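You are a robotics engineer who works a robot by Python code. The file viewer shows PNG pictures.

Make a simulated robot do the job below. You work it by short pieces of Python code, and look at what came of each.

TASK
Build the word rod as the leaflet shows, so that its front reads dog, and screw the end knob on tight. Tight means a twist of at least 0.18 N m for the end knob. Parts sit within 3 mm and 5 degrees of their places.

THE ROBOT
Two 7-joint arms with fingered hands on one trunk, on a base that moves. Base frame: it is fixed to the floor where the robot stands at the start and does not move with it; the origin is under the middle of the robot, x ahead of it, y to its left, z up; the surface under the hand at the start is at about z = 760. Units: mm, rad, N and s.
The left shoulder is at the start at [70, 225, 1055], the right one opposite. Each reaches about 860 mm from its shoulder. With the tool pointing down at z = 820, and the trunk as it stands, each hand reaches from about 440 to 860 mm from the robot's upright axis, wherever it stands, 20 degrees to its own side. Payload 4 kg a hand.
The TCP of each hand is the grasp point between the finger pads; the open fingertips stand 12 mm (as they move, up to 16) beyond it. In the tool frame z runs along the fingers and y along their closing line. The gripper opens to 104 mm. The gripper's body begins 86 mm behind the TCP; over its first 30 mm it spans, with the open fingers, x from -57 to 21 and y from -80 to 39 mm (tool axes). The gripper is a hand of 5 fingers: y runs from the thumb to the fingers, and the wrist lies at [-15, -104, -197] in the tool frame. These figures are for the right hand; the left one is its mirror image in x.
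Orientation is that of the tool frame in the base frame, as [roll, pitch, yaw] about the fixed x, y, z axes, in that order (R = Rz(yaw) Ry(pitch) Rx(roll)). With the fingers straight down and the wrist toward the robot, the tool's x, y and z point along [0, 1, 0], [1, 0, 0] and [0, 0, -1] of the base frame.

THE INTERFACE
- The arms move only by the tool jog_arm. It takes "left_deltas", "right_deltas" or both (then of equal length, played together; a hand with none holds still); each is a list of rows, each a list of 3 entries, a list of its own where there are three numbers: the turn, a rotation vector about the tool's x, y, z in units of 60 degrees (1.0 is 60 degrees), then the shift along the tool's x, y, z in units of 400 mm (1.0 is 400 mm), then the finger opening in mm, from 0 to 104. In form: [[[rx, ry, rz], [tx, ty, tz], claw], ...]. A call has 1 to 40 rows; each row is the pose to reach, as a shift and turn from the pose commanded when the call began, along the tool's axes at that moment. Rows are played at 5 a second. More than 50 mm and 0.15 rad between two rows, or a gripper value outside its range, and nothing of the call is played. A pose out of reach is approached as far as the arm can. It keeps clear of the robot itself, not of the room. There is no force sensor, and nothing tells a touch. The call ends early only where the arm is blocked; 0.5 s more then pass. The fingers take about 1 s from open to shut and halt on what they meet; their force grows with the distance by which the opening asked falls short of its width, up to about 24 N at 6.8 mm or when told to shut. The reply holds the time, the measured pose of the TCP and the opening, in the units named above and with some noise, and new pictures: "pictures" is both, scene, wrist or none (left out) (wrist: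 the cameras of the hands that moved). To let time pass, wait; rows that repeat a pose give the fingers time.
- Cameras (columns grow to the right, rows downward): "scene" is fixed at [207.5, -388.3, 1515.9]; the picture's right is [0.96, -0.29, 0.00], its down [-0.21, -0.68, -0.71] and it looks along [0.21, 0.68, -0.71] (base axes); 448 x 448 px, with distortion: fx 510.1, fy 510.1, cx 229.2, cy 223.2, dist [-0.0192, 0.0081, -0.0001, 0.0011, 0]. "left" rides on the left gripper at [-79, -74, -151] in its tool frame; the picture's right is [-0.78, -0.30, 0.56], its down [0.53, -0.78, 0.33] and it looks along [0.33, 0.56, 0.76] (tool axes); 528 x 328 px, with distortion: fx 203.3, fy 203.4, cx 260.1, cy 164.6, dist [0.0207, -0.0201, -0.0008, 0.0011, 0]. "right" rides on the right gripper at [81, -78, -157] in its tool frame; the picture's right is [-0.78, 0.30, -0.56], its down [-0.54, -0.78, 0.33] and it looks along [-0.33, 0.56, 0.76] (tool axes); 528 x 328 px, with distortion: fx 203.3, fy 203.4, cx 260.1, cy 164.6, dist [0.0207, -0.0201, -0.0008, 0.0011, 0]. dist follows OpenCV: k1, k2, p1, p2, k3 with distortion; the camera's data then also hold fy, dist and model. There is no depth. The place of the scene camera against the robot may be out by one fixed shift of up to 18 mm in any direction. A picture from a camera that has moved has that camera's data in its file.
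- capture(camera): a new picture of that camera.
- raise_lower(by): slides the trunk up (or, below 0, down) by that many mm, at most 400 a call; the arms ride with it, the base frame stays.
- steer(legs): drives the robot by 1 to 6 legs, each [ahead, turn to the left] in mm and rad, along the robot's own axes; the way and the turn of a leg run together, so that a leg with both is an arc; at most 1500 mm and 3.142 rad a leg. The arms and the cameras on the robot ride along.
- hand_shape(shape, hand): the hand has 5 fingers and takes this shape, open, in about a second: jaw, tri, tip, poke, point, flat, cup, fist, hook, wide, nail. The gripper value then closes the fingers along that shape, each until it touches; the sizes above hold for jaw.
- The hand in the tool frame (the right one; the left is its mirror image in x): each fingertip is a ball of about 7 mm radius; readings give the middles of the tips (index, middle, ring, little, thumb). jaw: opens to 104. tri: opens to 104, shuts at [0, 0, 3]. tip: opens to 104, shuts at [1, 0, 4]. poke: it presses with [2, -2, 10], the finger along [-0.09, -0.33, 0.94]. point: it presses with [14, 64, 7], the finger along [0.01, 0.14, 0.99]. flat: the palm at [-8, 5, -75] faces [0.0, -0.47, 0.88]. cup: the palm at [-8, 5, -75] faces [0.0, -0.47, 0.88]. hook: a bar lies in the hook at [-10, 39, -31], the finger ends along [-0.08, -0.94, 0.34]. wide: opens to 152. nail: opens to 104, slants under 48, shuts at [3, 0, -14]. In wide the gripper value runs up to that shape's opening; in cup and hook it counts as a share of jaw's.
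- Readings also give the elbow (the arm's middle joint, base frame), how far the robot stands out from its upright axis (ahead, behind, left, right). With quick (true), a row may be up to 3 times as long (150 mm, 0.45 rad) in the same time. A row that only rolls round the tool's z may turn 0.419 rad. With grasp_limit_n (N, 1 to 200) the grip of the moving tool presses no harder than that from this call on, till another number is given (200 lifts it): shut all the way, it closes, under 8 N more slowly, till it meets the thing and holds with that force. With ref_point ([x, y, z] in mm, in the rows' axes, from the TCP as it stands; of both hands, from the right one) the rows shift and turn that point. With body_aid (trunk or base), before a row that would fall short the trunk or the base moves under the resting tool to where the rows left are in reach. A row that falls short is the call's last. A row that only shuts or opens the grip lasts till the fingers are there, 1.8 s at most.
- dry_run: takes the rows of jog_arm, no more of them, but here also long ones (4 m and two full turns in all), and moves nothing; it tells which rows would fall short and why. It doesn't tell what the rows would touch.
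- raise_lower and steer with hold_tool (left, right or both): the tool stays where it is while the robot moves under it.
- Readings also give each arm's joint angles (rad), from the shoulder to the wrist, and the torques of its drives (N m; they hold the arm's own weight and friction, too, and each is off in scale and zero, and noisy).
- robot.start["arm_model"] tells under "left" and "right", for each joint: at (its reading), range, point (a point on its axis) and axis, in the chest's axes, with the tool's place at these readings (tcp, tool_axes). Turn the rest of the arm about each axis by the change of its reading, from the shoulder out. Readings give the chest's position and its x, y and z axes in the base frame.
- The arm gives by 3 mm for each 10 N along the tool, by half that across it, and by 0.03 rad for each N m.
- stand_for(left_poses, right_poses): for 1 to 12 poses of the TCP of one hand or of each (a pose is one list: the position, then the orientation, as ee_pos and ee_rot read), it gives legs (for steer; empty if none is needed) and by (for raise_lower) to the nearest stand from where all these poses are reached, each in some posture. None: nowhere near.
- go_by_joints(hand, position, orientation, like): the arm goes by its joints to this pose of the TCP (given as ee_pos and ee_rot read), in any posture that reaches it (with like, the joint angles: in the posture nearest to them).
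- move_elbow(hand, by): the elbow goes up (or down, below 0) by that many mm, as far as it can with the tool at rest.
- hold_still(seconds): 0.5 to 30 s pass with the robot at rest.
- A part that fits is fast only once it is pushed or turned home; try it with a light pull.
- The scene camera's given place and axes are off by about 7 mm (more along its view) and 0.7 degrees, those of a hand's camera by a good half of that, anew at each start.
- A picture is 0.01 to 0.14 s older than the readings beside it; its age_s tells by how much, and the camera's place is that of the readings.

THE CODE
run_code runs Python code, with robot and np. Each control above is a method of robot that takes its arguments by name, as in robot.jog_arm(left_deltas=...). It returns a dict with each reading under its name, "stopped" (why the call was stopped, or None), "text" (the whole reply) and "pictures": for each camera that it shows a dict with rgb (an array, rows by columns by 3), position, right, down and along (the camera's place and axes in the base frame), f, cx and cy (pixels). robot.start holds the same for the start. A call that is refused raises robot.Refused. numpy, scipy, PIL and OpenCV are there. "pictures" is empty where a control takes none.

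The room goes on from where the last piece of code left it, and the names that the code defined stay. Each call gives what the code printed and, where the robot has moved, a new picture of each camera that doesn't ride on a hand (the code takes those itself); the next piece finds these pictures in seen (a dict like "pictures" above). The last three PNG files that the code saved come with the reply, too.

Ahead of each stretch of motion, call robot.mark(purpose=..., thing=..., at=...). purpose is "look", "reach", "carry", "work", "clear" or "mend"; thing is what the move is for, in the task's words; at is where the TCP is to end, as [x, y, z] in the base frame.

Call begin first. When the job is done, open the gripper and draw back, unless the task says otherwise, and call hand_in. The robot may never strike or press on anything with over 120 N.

Request:
begin()

```text
The code runs in /workdir/runs/start0.
time_s: 0.0
left_ee_pos: [441.0, 423.3, 1050.1]
left_ee_rot: [-3.141, 0.0, 1.57]
left_gripper_width: 103.7
left_shape: jaw
left_fingertips: [[-5.8, 58.0, 2.1], [10.9, 59.3, 3.8], [27.7, 59.9, 0.3], [43.1, 56.5, -19.3], [-0.3, -59.1, 2.4]]
left_joint angles: [0.944, 1.272, -0.112, 1.953, 1.372, -1.857, 0.414]
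left_joint torques: [8.23, 7.73, 5.27, -0.27, -0.25, 0.73, -0.03]
left_elbow: [160.8, 538.5, 1015.6]
right_ee_pos: [566.2, -46.7, 1127.1]
right_ee_rot: [-3.141, 0.001, 1.57]
right_gripper_width: 104.0
right_shape: jaw
right_fingertips: [[6.2, 57.9, 3.0], [-10.5, 59.2, 3.6], [-27.6, 58.6, 0.2], [-43.0, 56.8, -19.3], [-0.3, -58.4, 1.7]]
right_joint angles: [1.934, 0.335, -1.216, 1.466, -1.869, 1.791, -2.093]
right_joint torques: [17.29, 0.1, 6.15, -1.66, -0.72, -0.42, 0.13]
right_elbow: [363.0, -317.1, 1173.7]
trunk travel left (down, up): [-550.0, 390.0]
robot x, y, heading: [-0.3, 0.3, 0.004]
stands out: [642.0, 270.0, 614.0, 391.0]
chest position: [0.2, 1.0, 1054.9]
chest axes: [[1.0, 0.0, -0.0002], [0.0, 1.0, -0.0002], [0.0002, 0.0002, 1.0]]
at 0 s; pictures: scene
```

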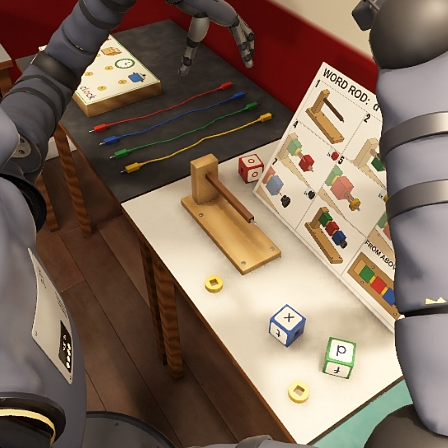

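```python
from PIL import Image
import cv2, json
print(robot.start.keys())
def save(p,name,s=2):
    im=Image.fromarray(p['rgb']); im=im.resize((im.width*s,im.height*s),Image.LANCZOS); im.save(name)
pics={}
for c in ['scene','left','right']:
    r=robot.capture(camera=c)
    p=r['pictures'][c]; pics[c]=p
    print(c,{k:v for k,v in p.items() if k!='rgb'})
    save(p,f'{c}0.png',3 if c=='scene' else 2)
print(robot.start['arm_model'])
```

```text
dict_keys(['stopped', 'text', 'time_s', 'left_ee_pos', 'left_ee_rot', 'left_gripper_width', 'left_shape', 'left_fingertips', 'left_joint angles', 'left_joint torques', 'left_elbow', 'right_ee_pos', 'right_ee_rot', 'right_gripper_width', 'right_shape', 'right_fingertips', 'right_joint angles', 'right_joint torques', 'right_elbow', 'trunk travel left (down, up)', 'robot x, y, heading', 'stands out', 'chest position', 'chest axes', 'pictures', 'arm_model'])
scene {'position': array([ 207.5, -388.3, 1515.9]), 'right': array([ 0.9558, -0.2941,  0.    ]), 'down': array([-0.208 , -0.6761, -0.7069]), 'along': array([ 0.2079,  0.6756, -0.7073]), 'f': 510.1, 'cx': 229.2, 'cy': 223.2, 'fy': 510.1, 'dist': array([-0.0192,  0.0081, -0.0001,  0.0011,  0.    ]), 'model': 'radial', 'age_s': 0.07}
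left {'position': array([ 367.9,  342.2, 1203.4]), 'right': array([-0.2949, -0.7764, -0.5569]), 'down': array([-0.7773,  0.534 , -0.3327]), 'along': array([ 0.5558,  0.3347, -0.761 ]), 'f': 203.3, 'cx': 260.1, 'cy': 164.6, 'fy': 203.4, 'dist': array([ 0.0207, -0.0201, -0.0008,  0.0011,  0.    ]), 'model': 'radial', 'age_s': 0.063}
right {'position': array([ 488.1,   33.4, 1284.6]), 'right': array([ 0.2949, -0.7765,  0.5569]), 'down': array([-0.7763, -0.5345, -0.3342]), 'along': array([ 0.5571, -0.3339, -0.7604]), 'f': 203.3, 'cx': 260.1, 'cy': 164.6, 'fy': 203.4, 'dist': array([ 0.0207, -0.0201, -0.0008,  0.0011,  0.    ]), 'model': 'radial', 'age_s': 0.073}
{'left': {'at': [0.94387, 1.27182, -0.11118, 1.9525, 1.37131, -1.85633, 0.41434], 'range': [[-1.15192, 2.96706], [-0.40143, 2.56563], [-2.56563, 2.56563], [0.03491, 2.51327], [-2.86234, 2.86234], [-2.00713, 2.00713], [-3.00197, 3.00197]], 'point': [[69.8, 154.8, 0.1], [69.8, 224.8, 0.1], [93.4, 319.4, -17.0], [161.9, 539.5, -42.0], [224.1, 518.7, 35.1], [336.2, 437.2, 193.9], [369.3, 437.2, 150.0]], 'axis': [[0.0, -1.0, -0.0002], [0.5866, -0.0001, 0.8099], [-0.2385, -0.9557, 0.1726], [0.7041, -0.2926, -0.647], [-0.5318, 0.3864, -0.7536], [-0.3216, -0.9153, -0.2424], [-0.6018, 0.0, 0.7986]], 'slides': [False, False, False, False, False, False, False], 'tcp': [440.6, 422.3, -3.3], 'tool_axes': [[0.0, 1.0, 0.0001], [1.0, 0.0, 0.0], [0.0, 0.0001, -1.0]]}, 'right': {'at': [1.93435, 0.3351, -1.21632, 1.46555, -1.86977, 1.79106, -2.09213], 'range': [[-1.15192, 2.96706], [-0.40143, 2.56563], [-2.56563, 2.56563], [0.03491, 2.51327], [-2.86234, 2.86234], [-2.00713, 2.00713], [-3.00197, 3.00197]], 'point': [[69.8, -155.2, 0.1], [69.8, -225.2, 0.0], [157.2, -257.7, 33.3], [364.4, -316.0, 119.6], [407.0, -240.5, 171.7], [461.1, -62.1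, 270.1], [494.2, -62.1, 226.2]], 'axis': [[0.0, -1.0, -0.0002], [0.3557, 0.0002, -0.9346], [0.8826, -0.3289, 0.3359], [-0.4403, -0.3279, 0.8358], [0.2566, 0.8462, 0.4671], [-0.6925, 0.4981, -0.5218], [0.6019, 0.0002, -0.7986]], 'slides': [False, False, False, False, False, False, False], 'tcp': [565.6, -47.0, 72.9], 'tool_axes': [[-0.0001, 1.0, 0.0002], [1.0, 0.0001, 0.0001], [0.0001, 0.0002, -1.0]]}}
at 0 s; pictures: scene0.png, left0.png, right0.png
```

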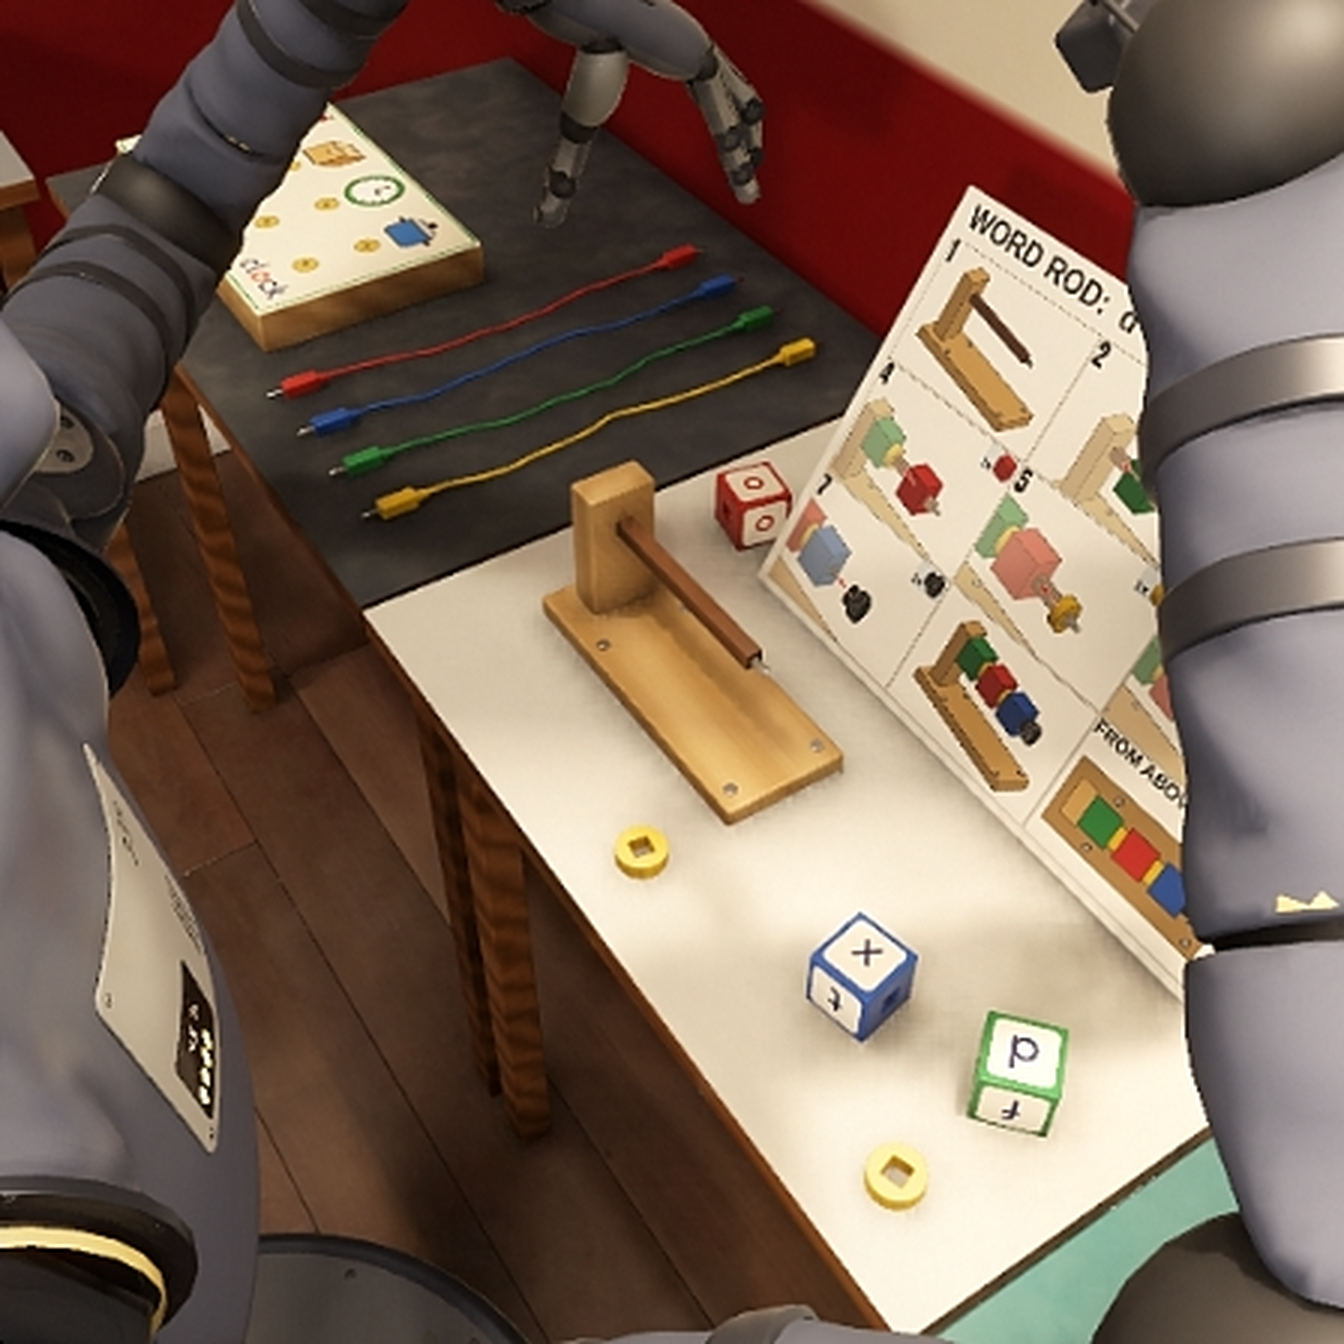

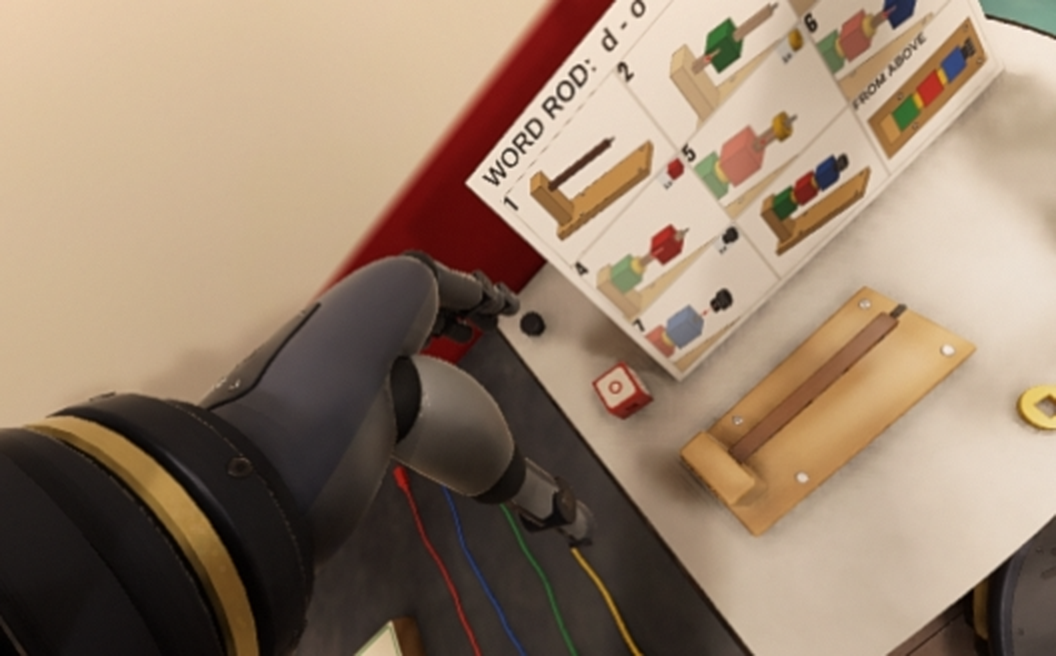

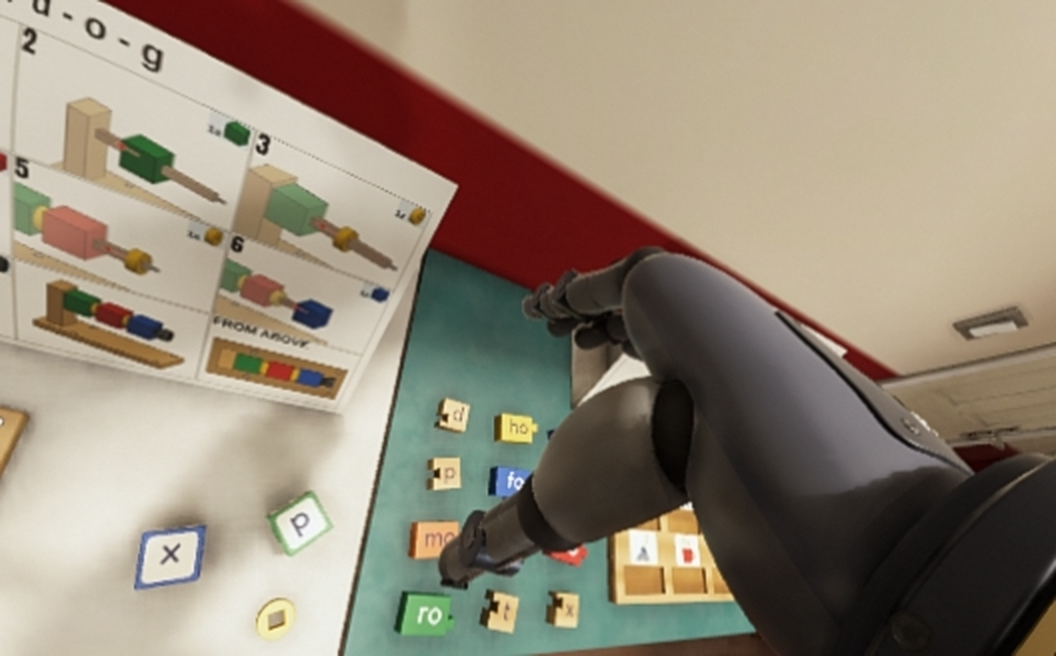

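```python
def crop(p,box,name,s=8):
    im=Image.fromarray(p['rgb']).crop(box); im=im.resize((im.width*s,im.height*s),Image.BICUBIC); im.save(name)
def ray(p,u,v):
    K=np.array([[p['f'],0,p['cx']],[0,p.get('fy',p['f']),p['cy']],[0,0,1]])
    xy=cv2.undistortPoints(np.array([[[u,v]]],float),K,np.array(p['dist'],float))[0,0]
    d=np.array(p['right'])*xy[0]+np.array(p['down'])*xy[1]+np.array(p['along'])
    return np.array(p['position'],float),d/np.linalg.norm(d)
def onz(p,u,v,z):
    o,d=ray(p,u,v); return o+d*(z-o[2])/d[2]
def proj(p,X):
    X=np.atleast_2d(np.array(X,float))-np.array(p['position'])
    Xc=np.stack([X@np.array(p['right']),X@np.array(p['down']),X@np.array(p['along'])],1)
    K=np.array([[p['f'],0,p['cx']],[0,p.get('fy',p['f']),p['cy']],[0,0,1]])
    return cv2.projectPoints(Xc,np.zeros(3),np.zeros(3),K,np.array(p['dist'],float))[0][:,0,:]
def tri(obs):
    A=np.zeros((3,3));b=np.zeros(3);rs=[]
    for p,u,v in obs:
        o,d=ray(p,u,v);M=np.eye(3)-np.outer(d,d);A+=M;b+=M@o;rs.append((o,M))
    X=np.linalg.solve(A,b)
    return X,[np.linalg.norm(M@(X-o)) for o,M in rs]
def avg(cam,n=6):
    ps=[robot.capture(camera=cam)['pictures'][cam] for i in range(n)]
    p=dict(ps[-1]); p['rgb']=np.mean([q['rgb'].astype(float) for q in ps],0).round().astype(np.uint8)
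    for k in ['position','right','down','along']: p[k]=np.mean([q[k] for q in ps],0)
    return p
P0={c:avg(c) for c in ['scene','left','right']}
crop(P0['scene'],(255,290,375,410),'a.png',9)
crop(P0['scene'],(170,140,300,300),'b.png',8)
crop(P0['left'],(240,120,528,290),'c.png',5)
```

```text
at 0 s; pictures: a.png, b.png, c.png
```

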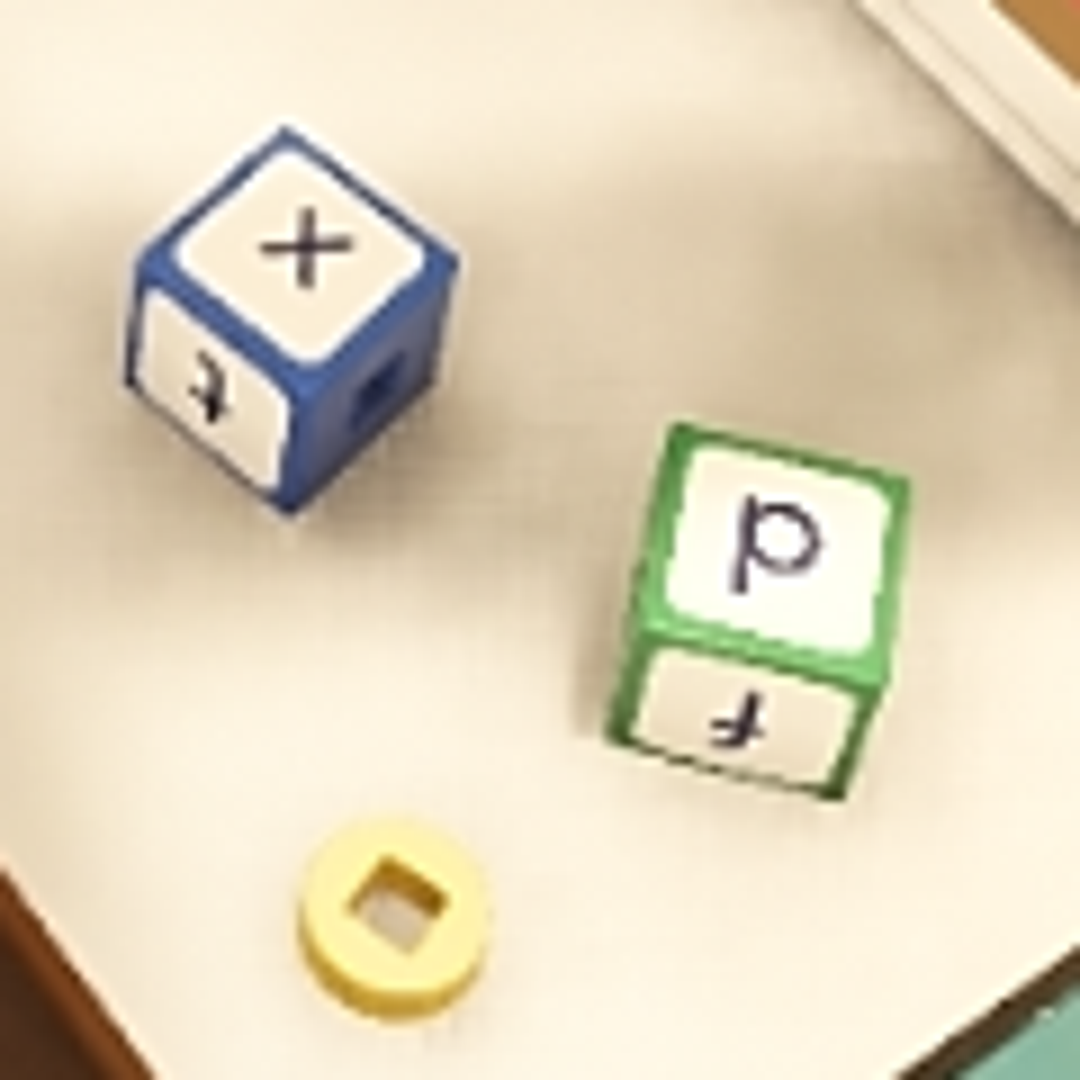

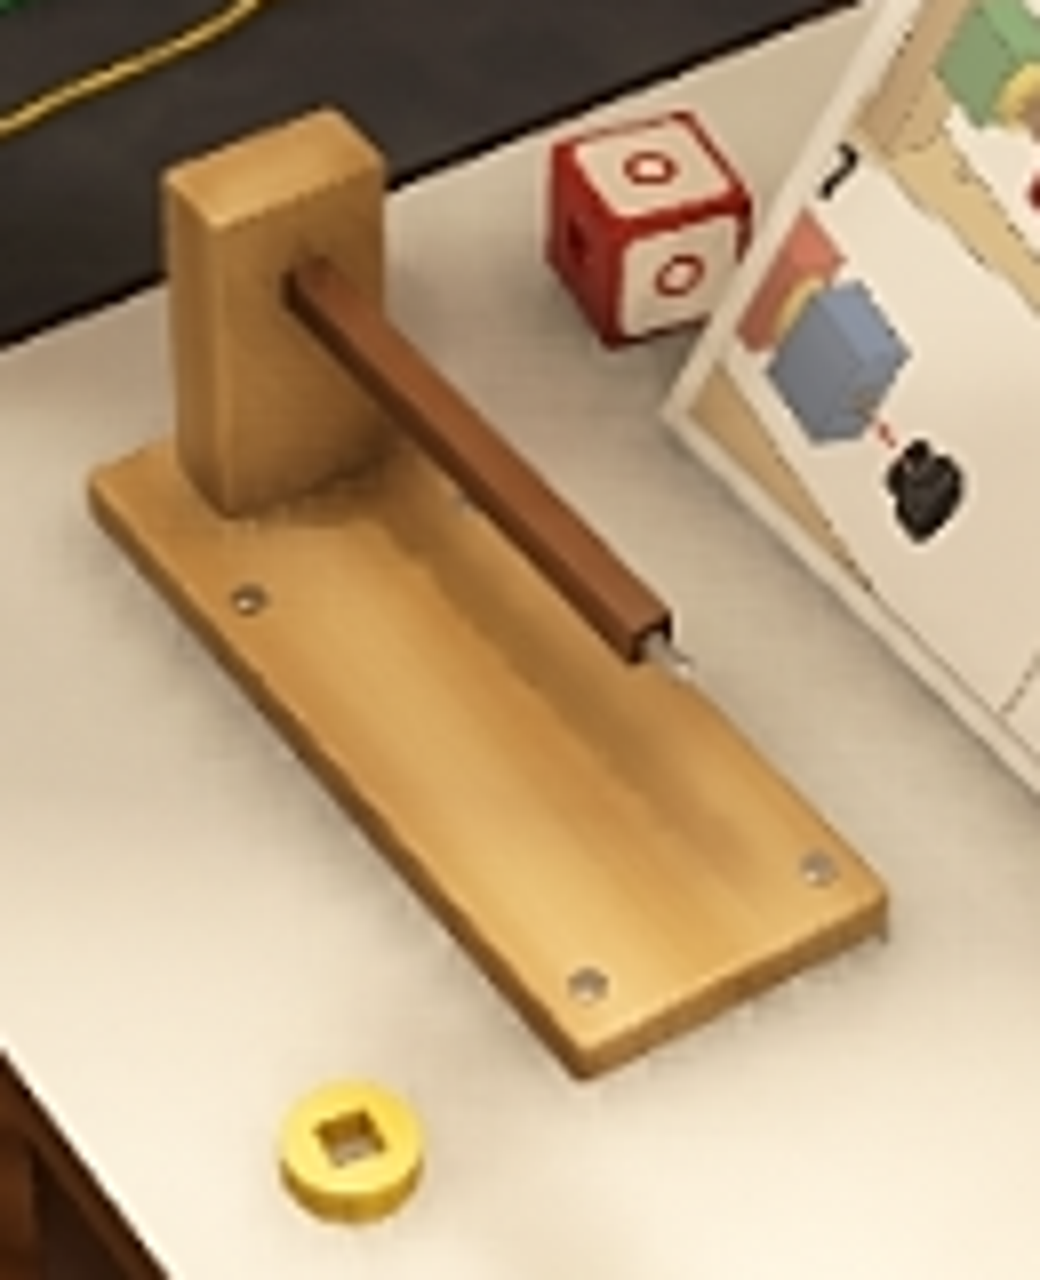

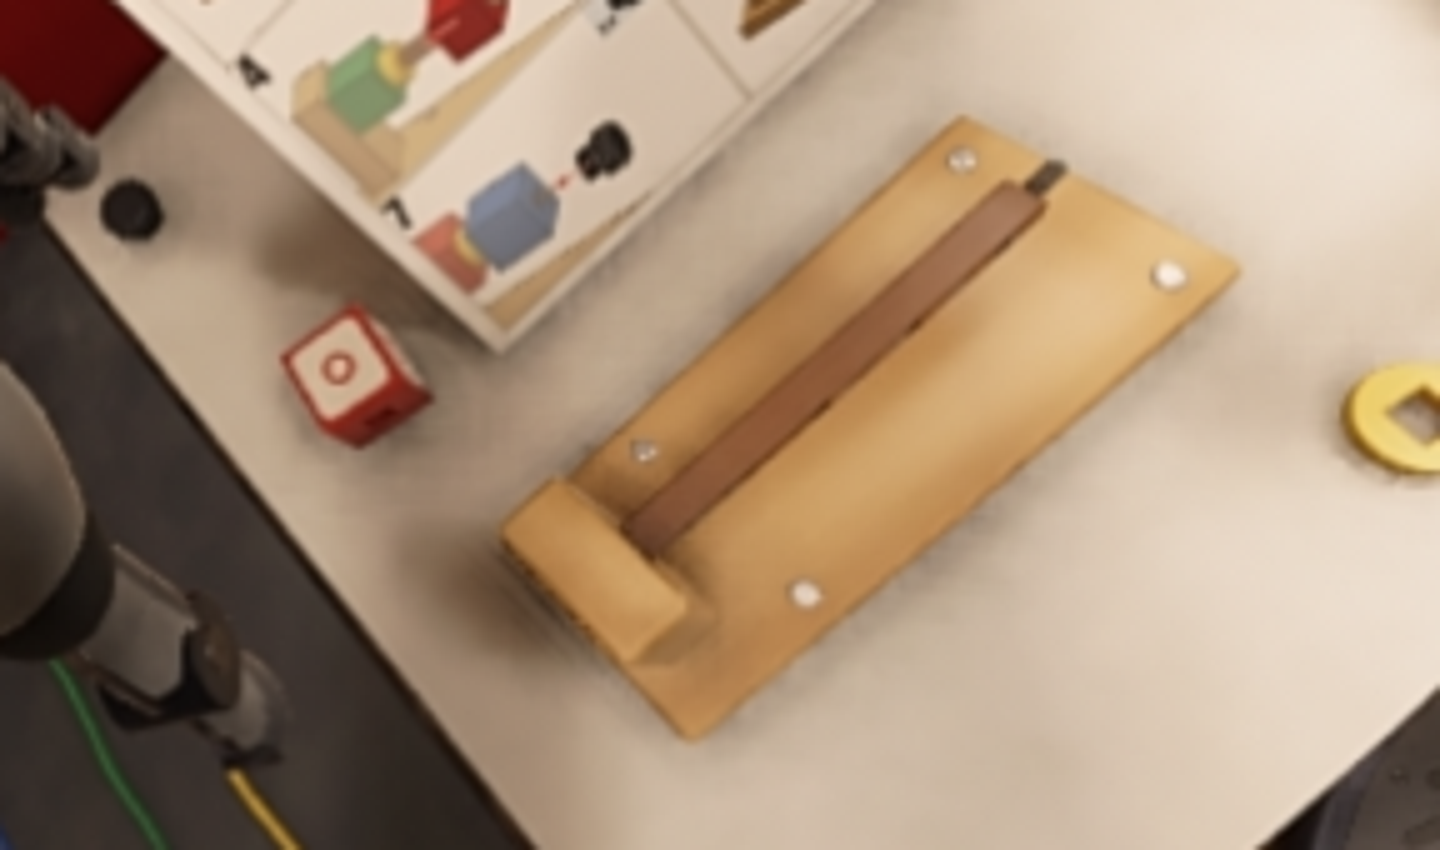

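```python
np.set_printoptions(precision=1,suppress=True,linewidth=150)
S,L,R=P0['scene'],P0['left'],P0['right']
def cb(x0,y0,s): return lambda X,Y:(X/s+x0-0.5,Y/s+y0-0.5)
a=cb(255,290,9);b=cb(170,140,8);c=cb(240,120,5)
pairs={'screw near post front':((248,600),(806,594)),'screw end front':((588,985),(1168,274)),'screw end back':((818,868),(961,159)),
'base end front':((587,1052),(1240,270)),'base end back':((888,895),(963,116)),'base post front':((88,480),(690,742)),
'post top front rod':((213,222),(688,606)),'post top back rod':((386,163),(556,479)),'post top front out':((163,178),(632,661)),'post top back out':((330,106),(500,530)),
'rod end top front':((632,634),(1046,204)),'rod end top back':((668,608),(1008,180)),'stud':((684,666),(1056,167)),'red o':((648,168),(339,369)),'spacer':((351,1135),(1418,412))}
for k,(pb,pc) in pairs.items():
    X,e=tri([(S,*b(*pb)),(L,*c(*pc))]);print(k,X,np.array(e))
print('knob',onz(L,*c(131,210),775))
for k,pp in {'blue':[(285,127),(460,260),(300,392),(138,262)],'green':[(673,422),(912,477),(888,683),(636,625)]}.items():
    print(k,[onz(S,*a(*q),800) for q in pp])
print('sp2',onz(S,*a(396,905),770))
crop(R,(50,230,190,328),'a.png',9)
crop(L,(250,145,330,215),'b.png',14)
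crop(R,(0,0,240,215),'c.png',5)
```

```text
screw near post front [381.5 342.  793.3] [10.2 10.2]
screw end front [424.9 204.  782.9] [7.8 7.8]
screw end back [486.6 221.7 785.3] [5.4 5.4]
base end front [418.7 188.1 778.2] [7. 7.]
base end back [500.5 211.  782.4] [5.1 5.1]
base post front [354.3 396.9 793. ] [11.8 11.8]
post top front rod [383.1 366.6 897. ] [9.8 9.8]
post top back rod [426.3 377.3 897.5] [6.6 6.6]
post top front out [376.1 385.2 897.7] [10.4 10.4]
post top back out [418.6 396.6 902.7] [7.6 7.6]
rod end top front [442.7 237.6 862.2] [5.7 5.7]
rod end top back [452.1 240.6 865.1] [5.5 5.5]
stud [451.6 228.3 858. ] [5.1 5.1]
red o [512.  432.4 835.2] [4.1 4.1]
spacer [362.8 181.7 775.4] [10.1 10.1]
knob [678.7 511.7 775. ]
blue [array([453.9,  80.4, 800. ]), array([473.9,  42.7, 800. ]), array([434.8,  24.8, 800. ]), array([416.5,  59.9, 800. ])]
green [array([496.8,  -1. , 800. ]), array([532.9, -24.1, 800. ]), array([510.1, -59.8, 800. ]), array([473.2, -36.6, 800. ])]
sp2 [421.7 -59.5 770. ]
at 0 s; pictures: a.png, b.png, c.png
```

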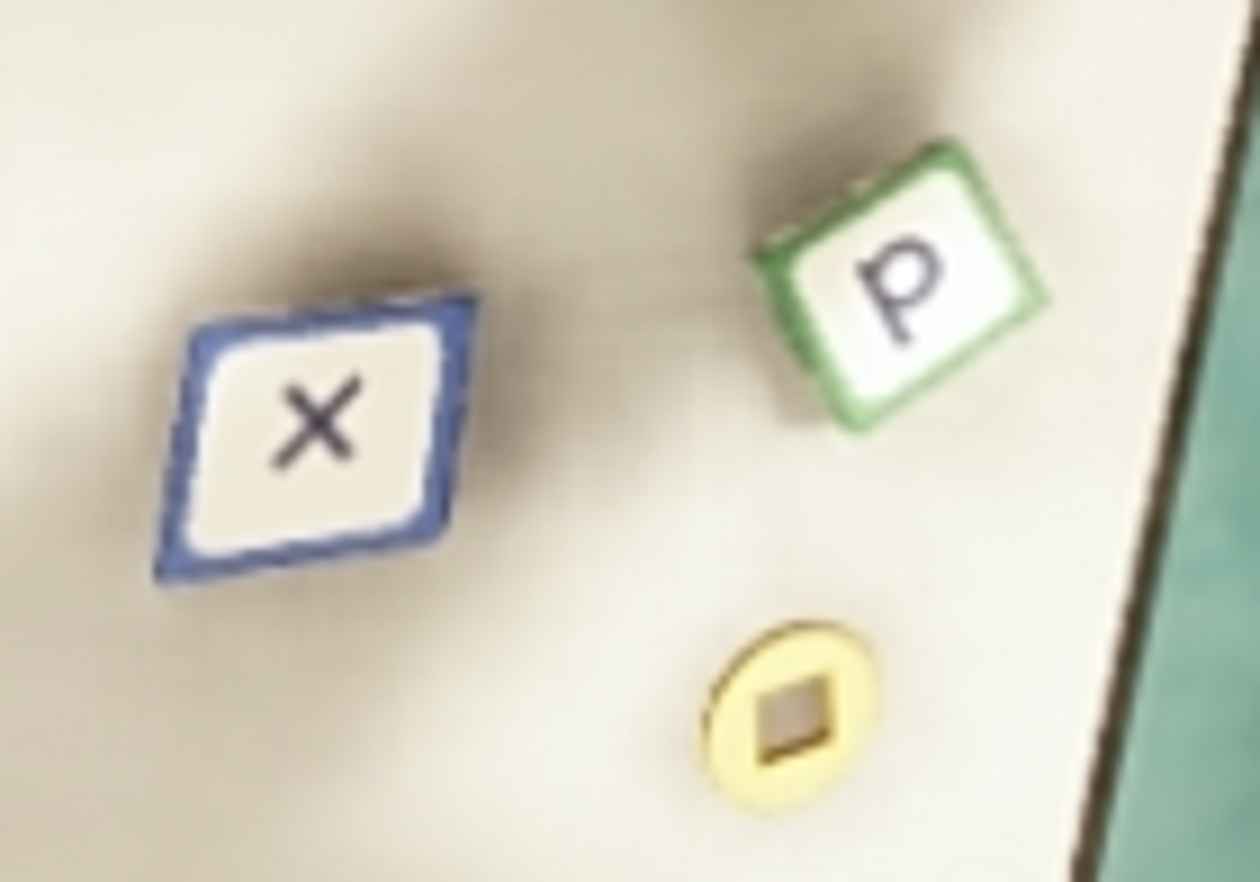

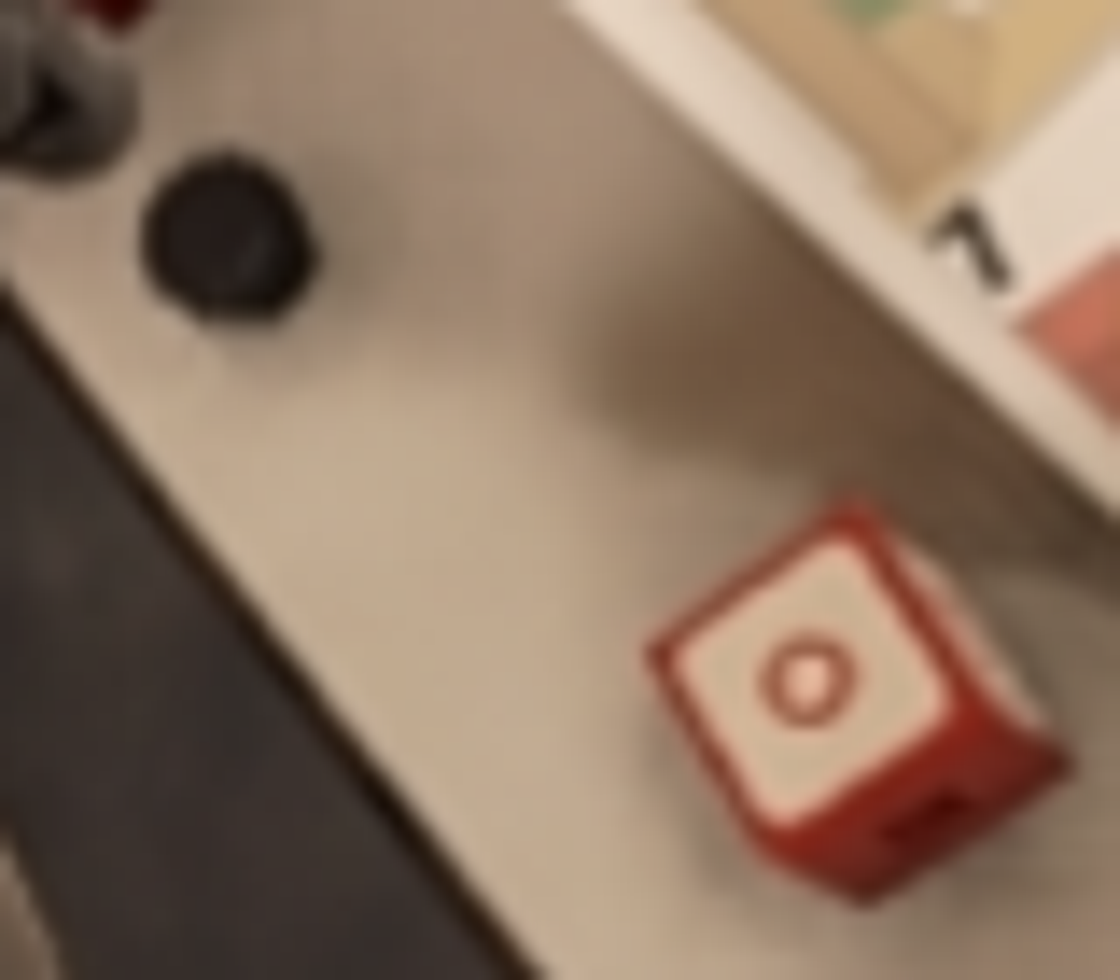

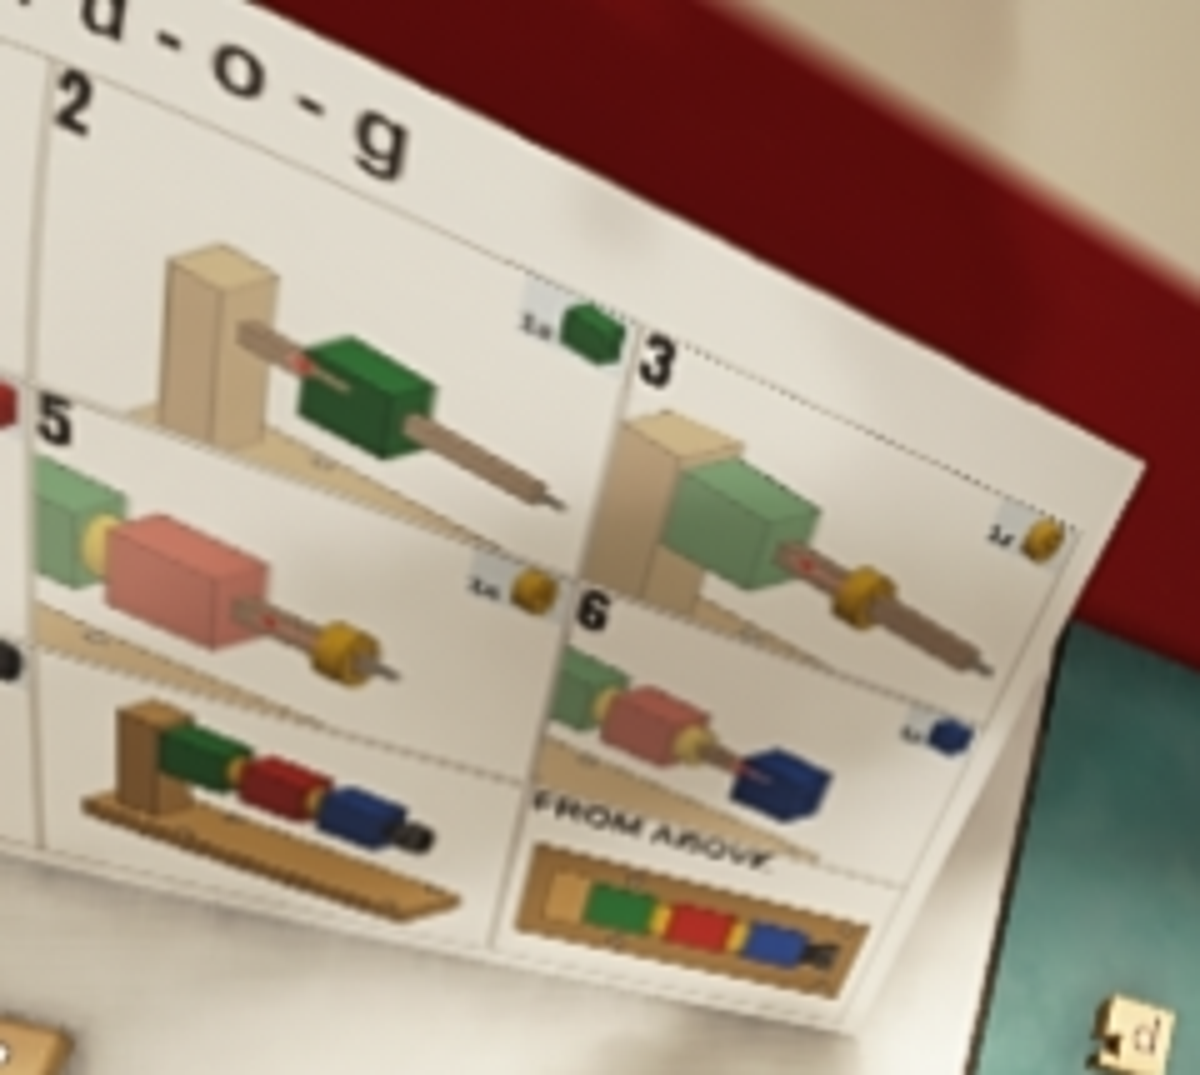

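```python
crop(S,(100,40,448,448),'a.png',3)
crop(L,(220,0,528,328),'b.png',4)
crop(R,(0,0,308,328),'c.png',4)
```

```text
at 0 s; pictures: a.png, b.png, c.png
```

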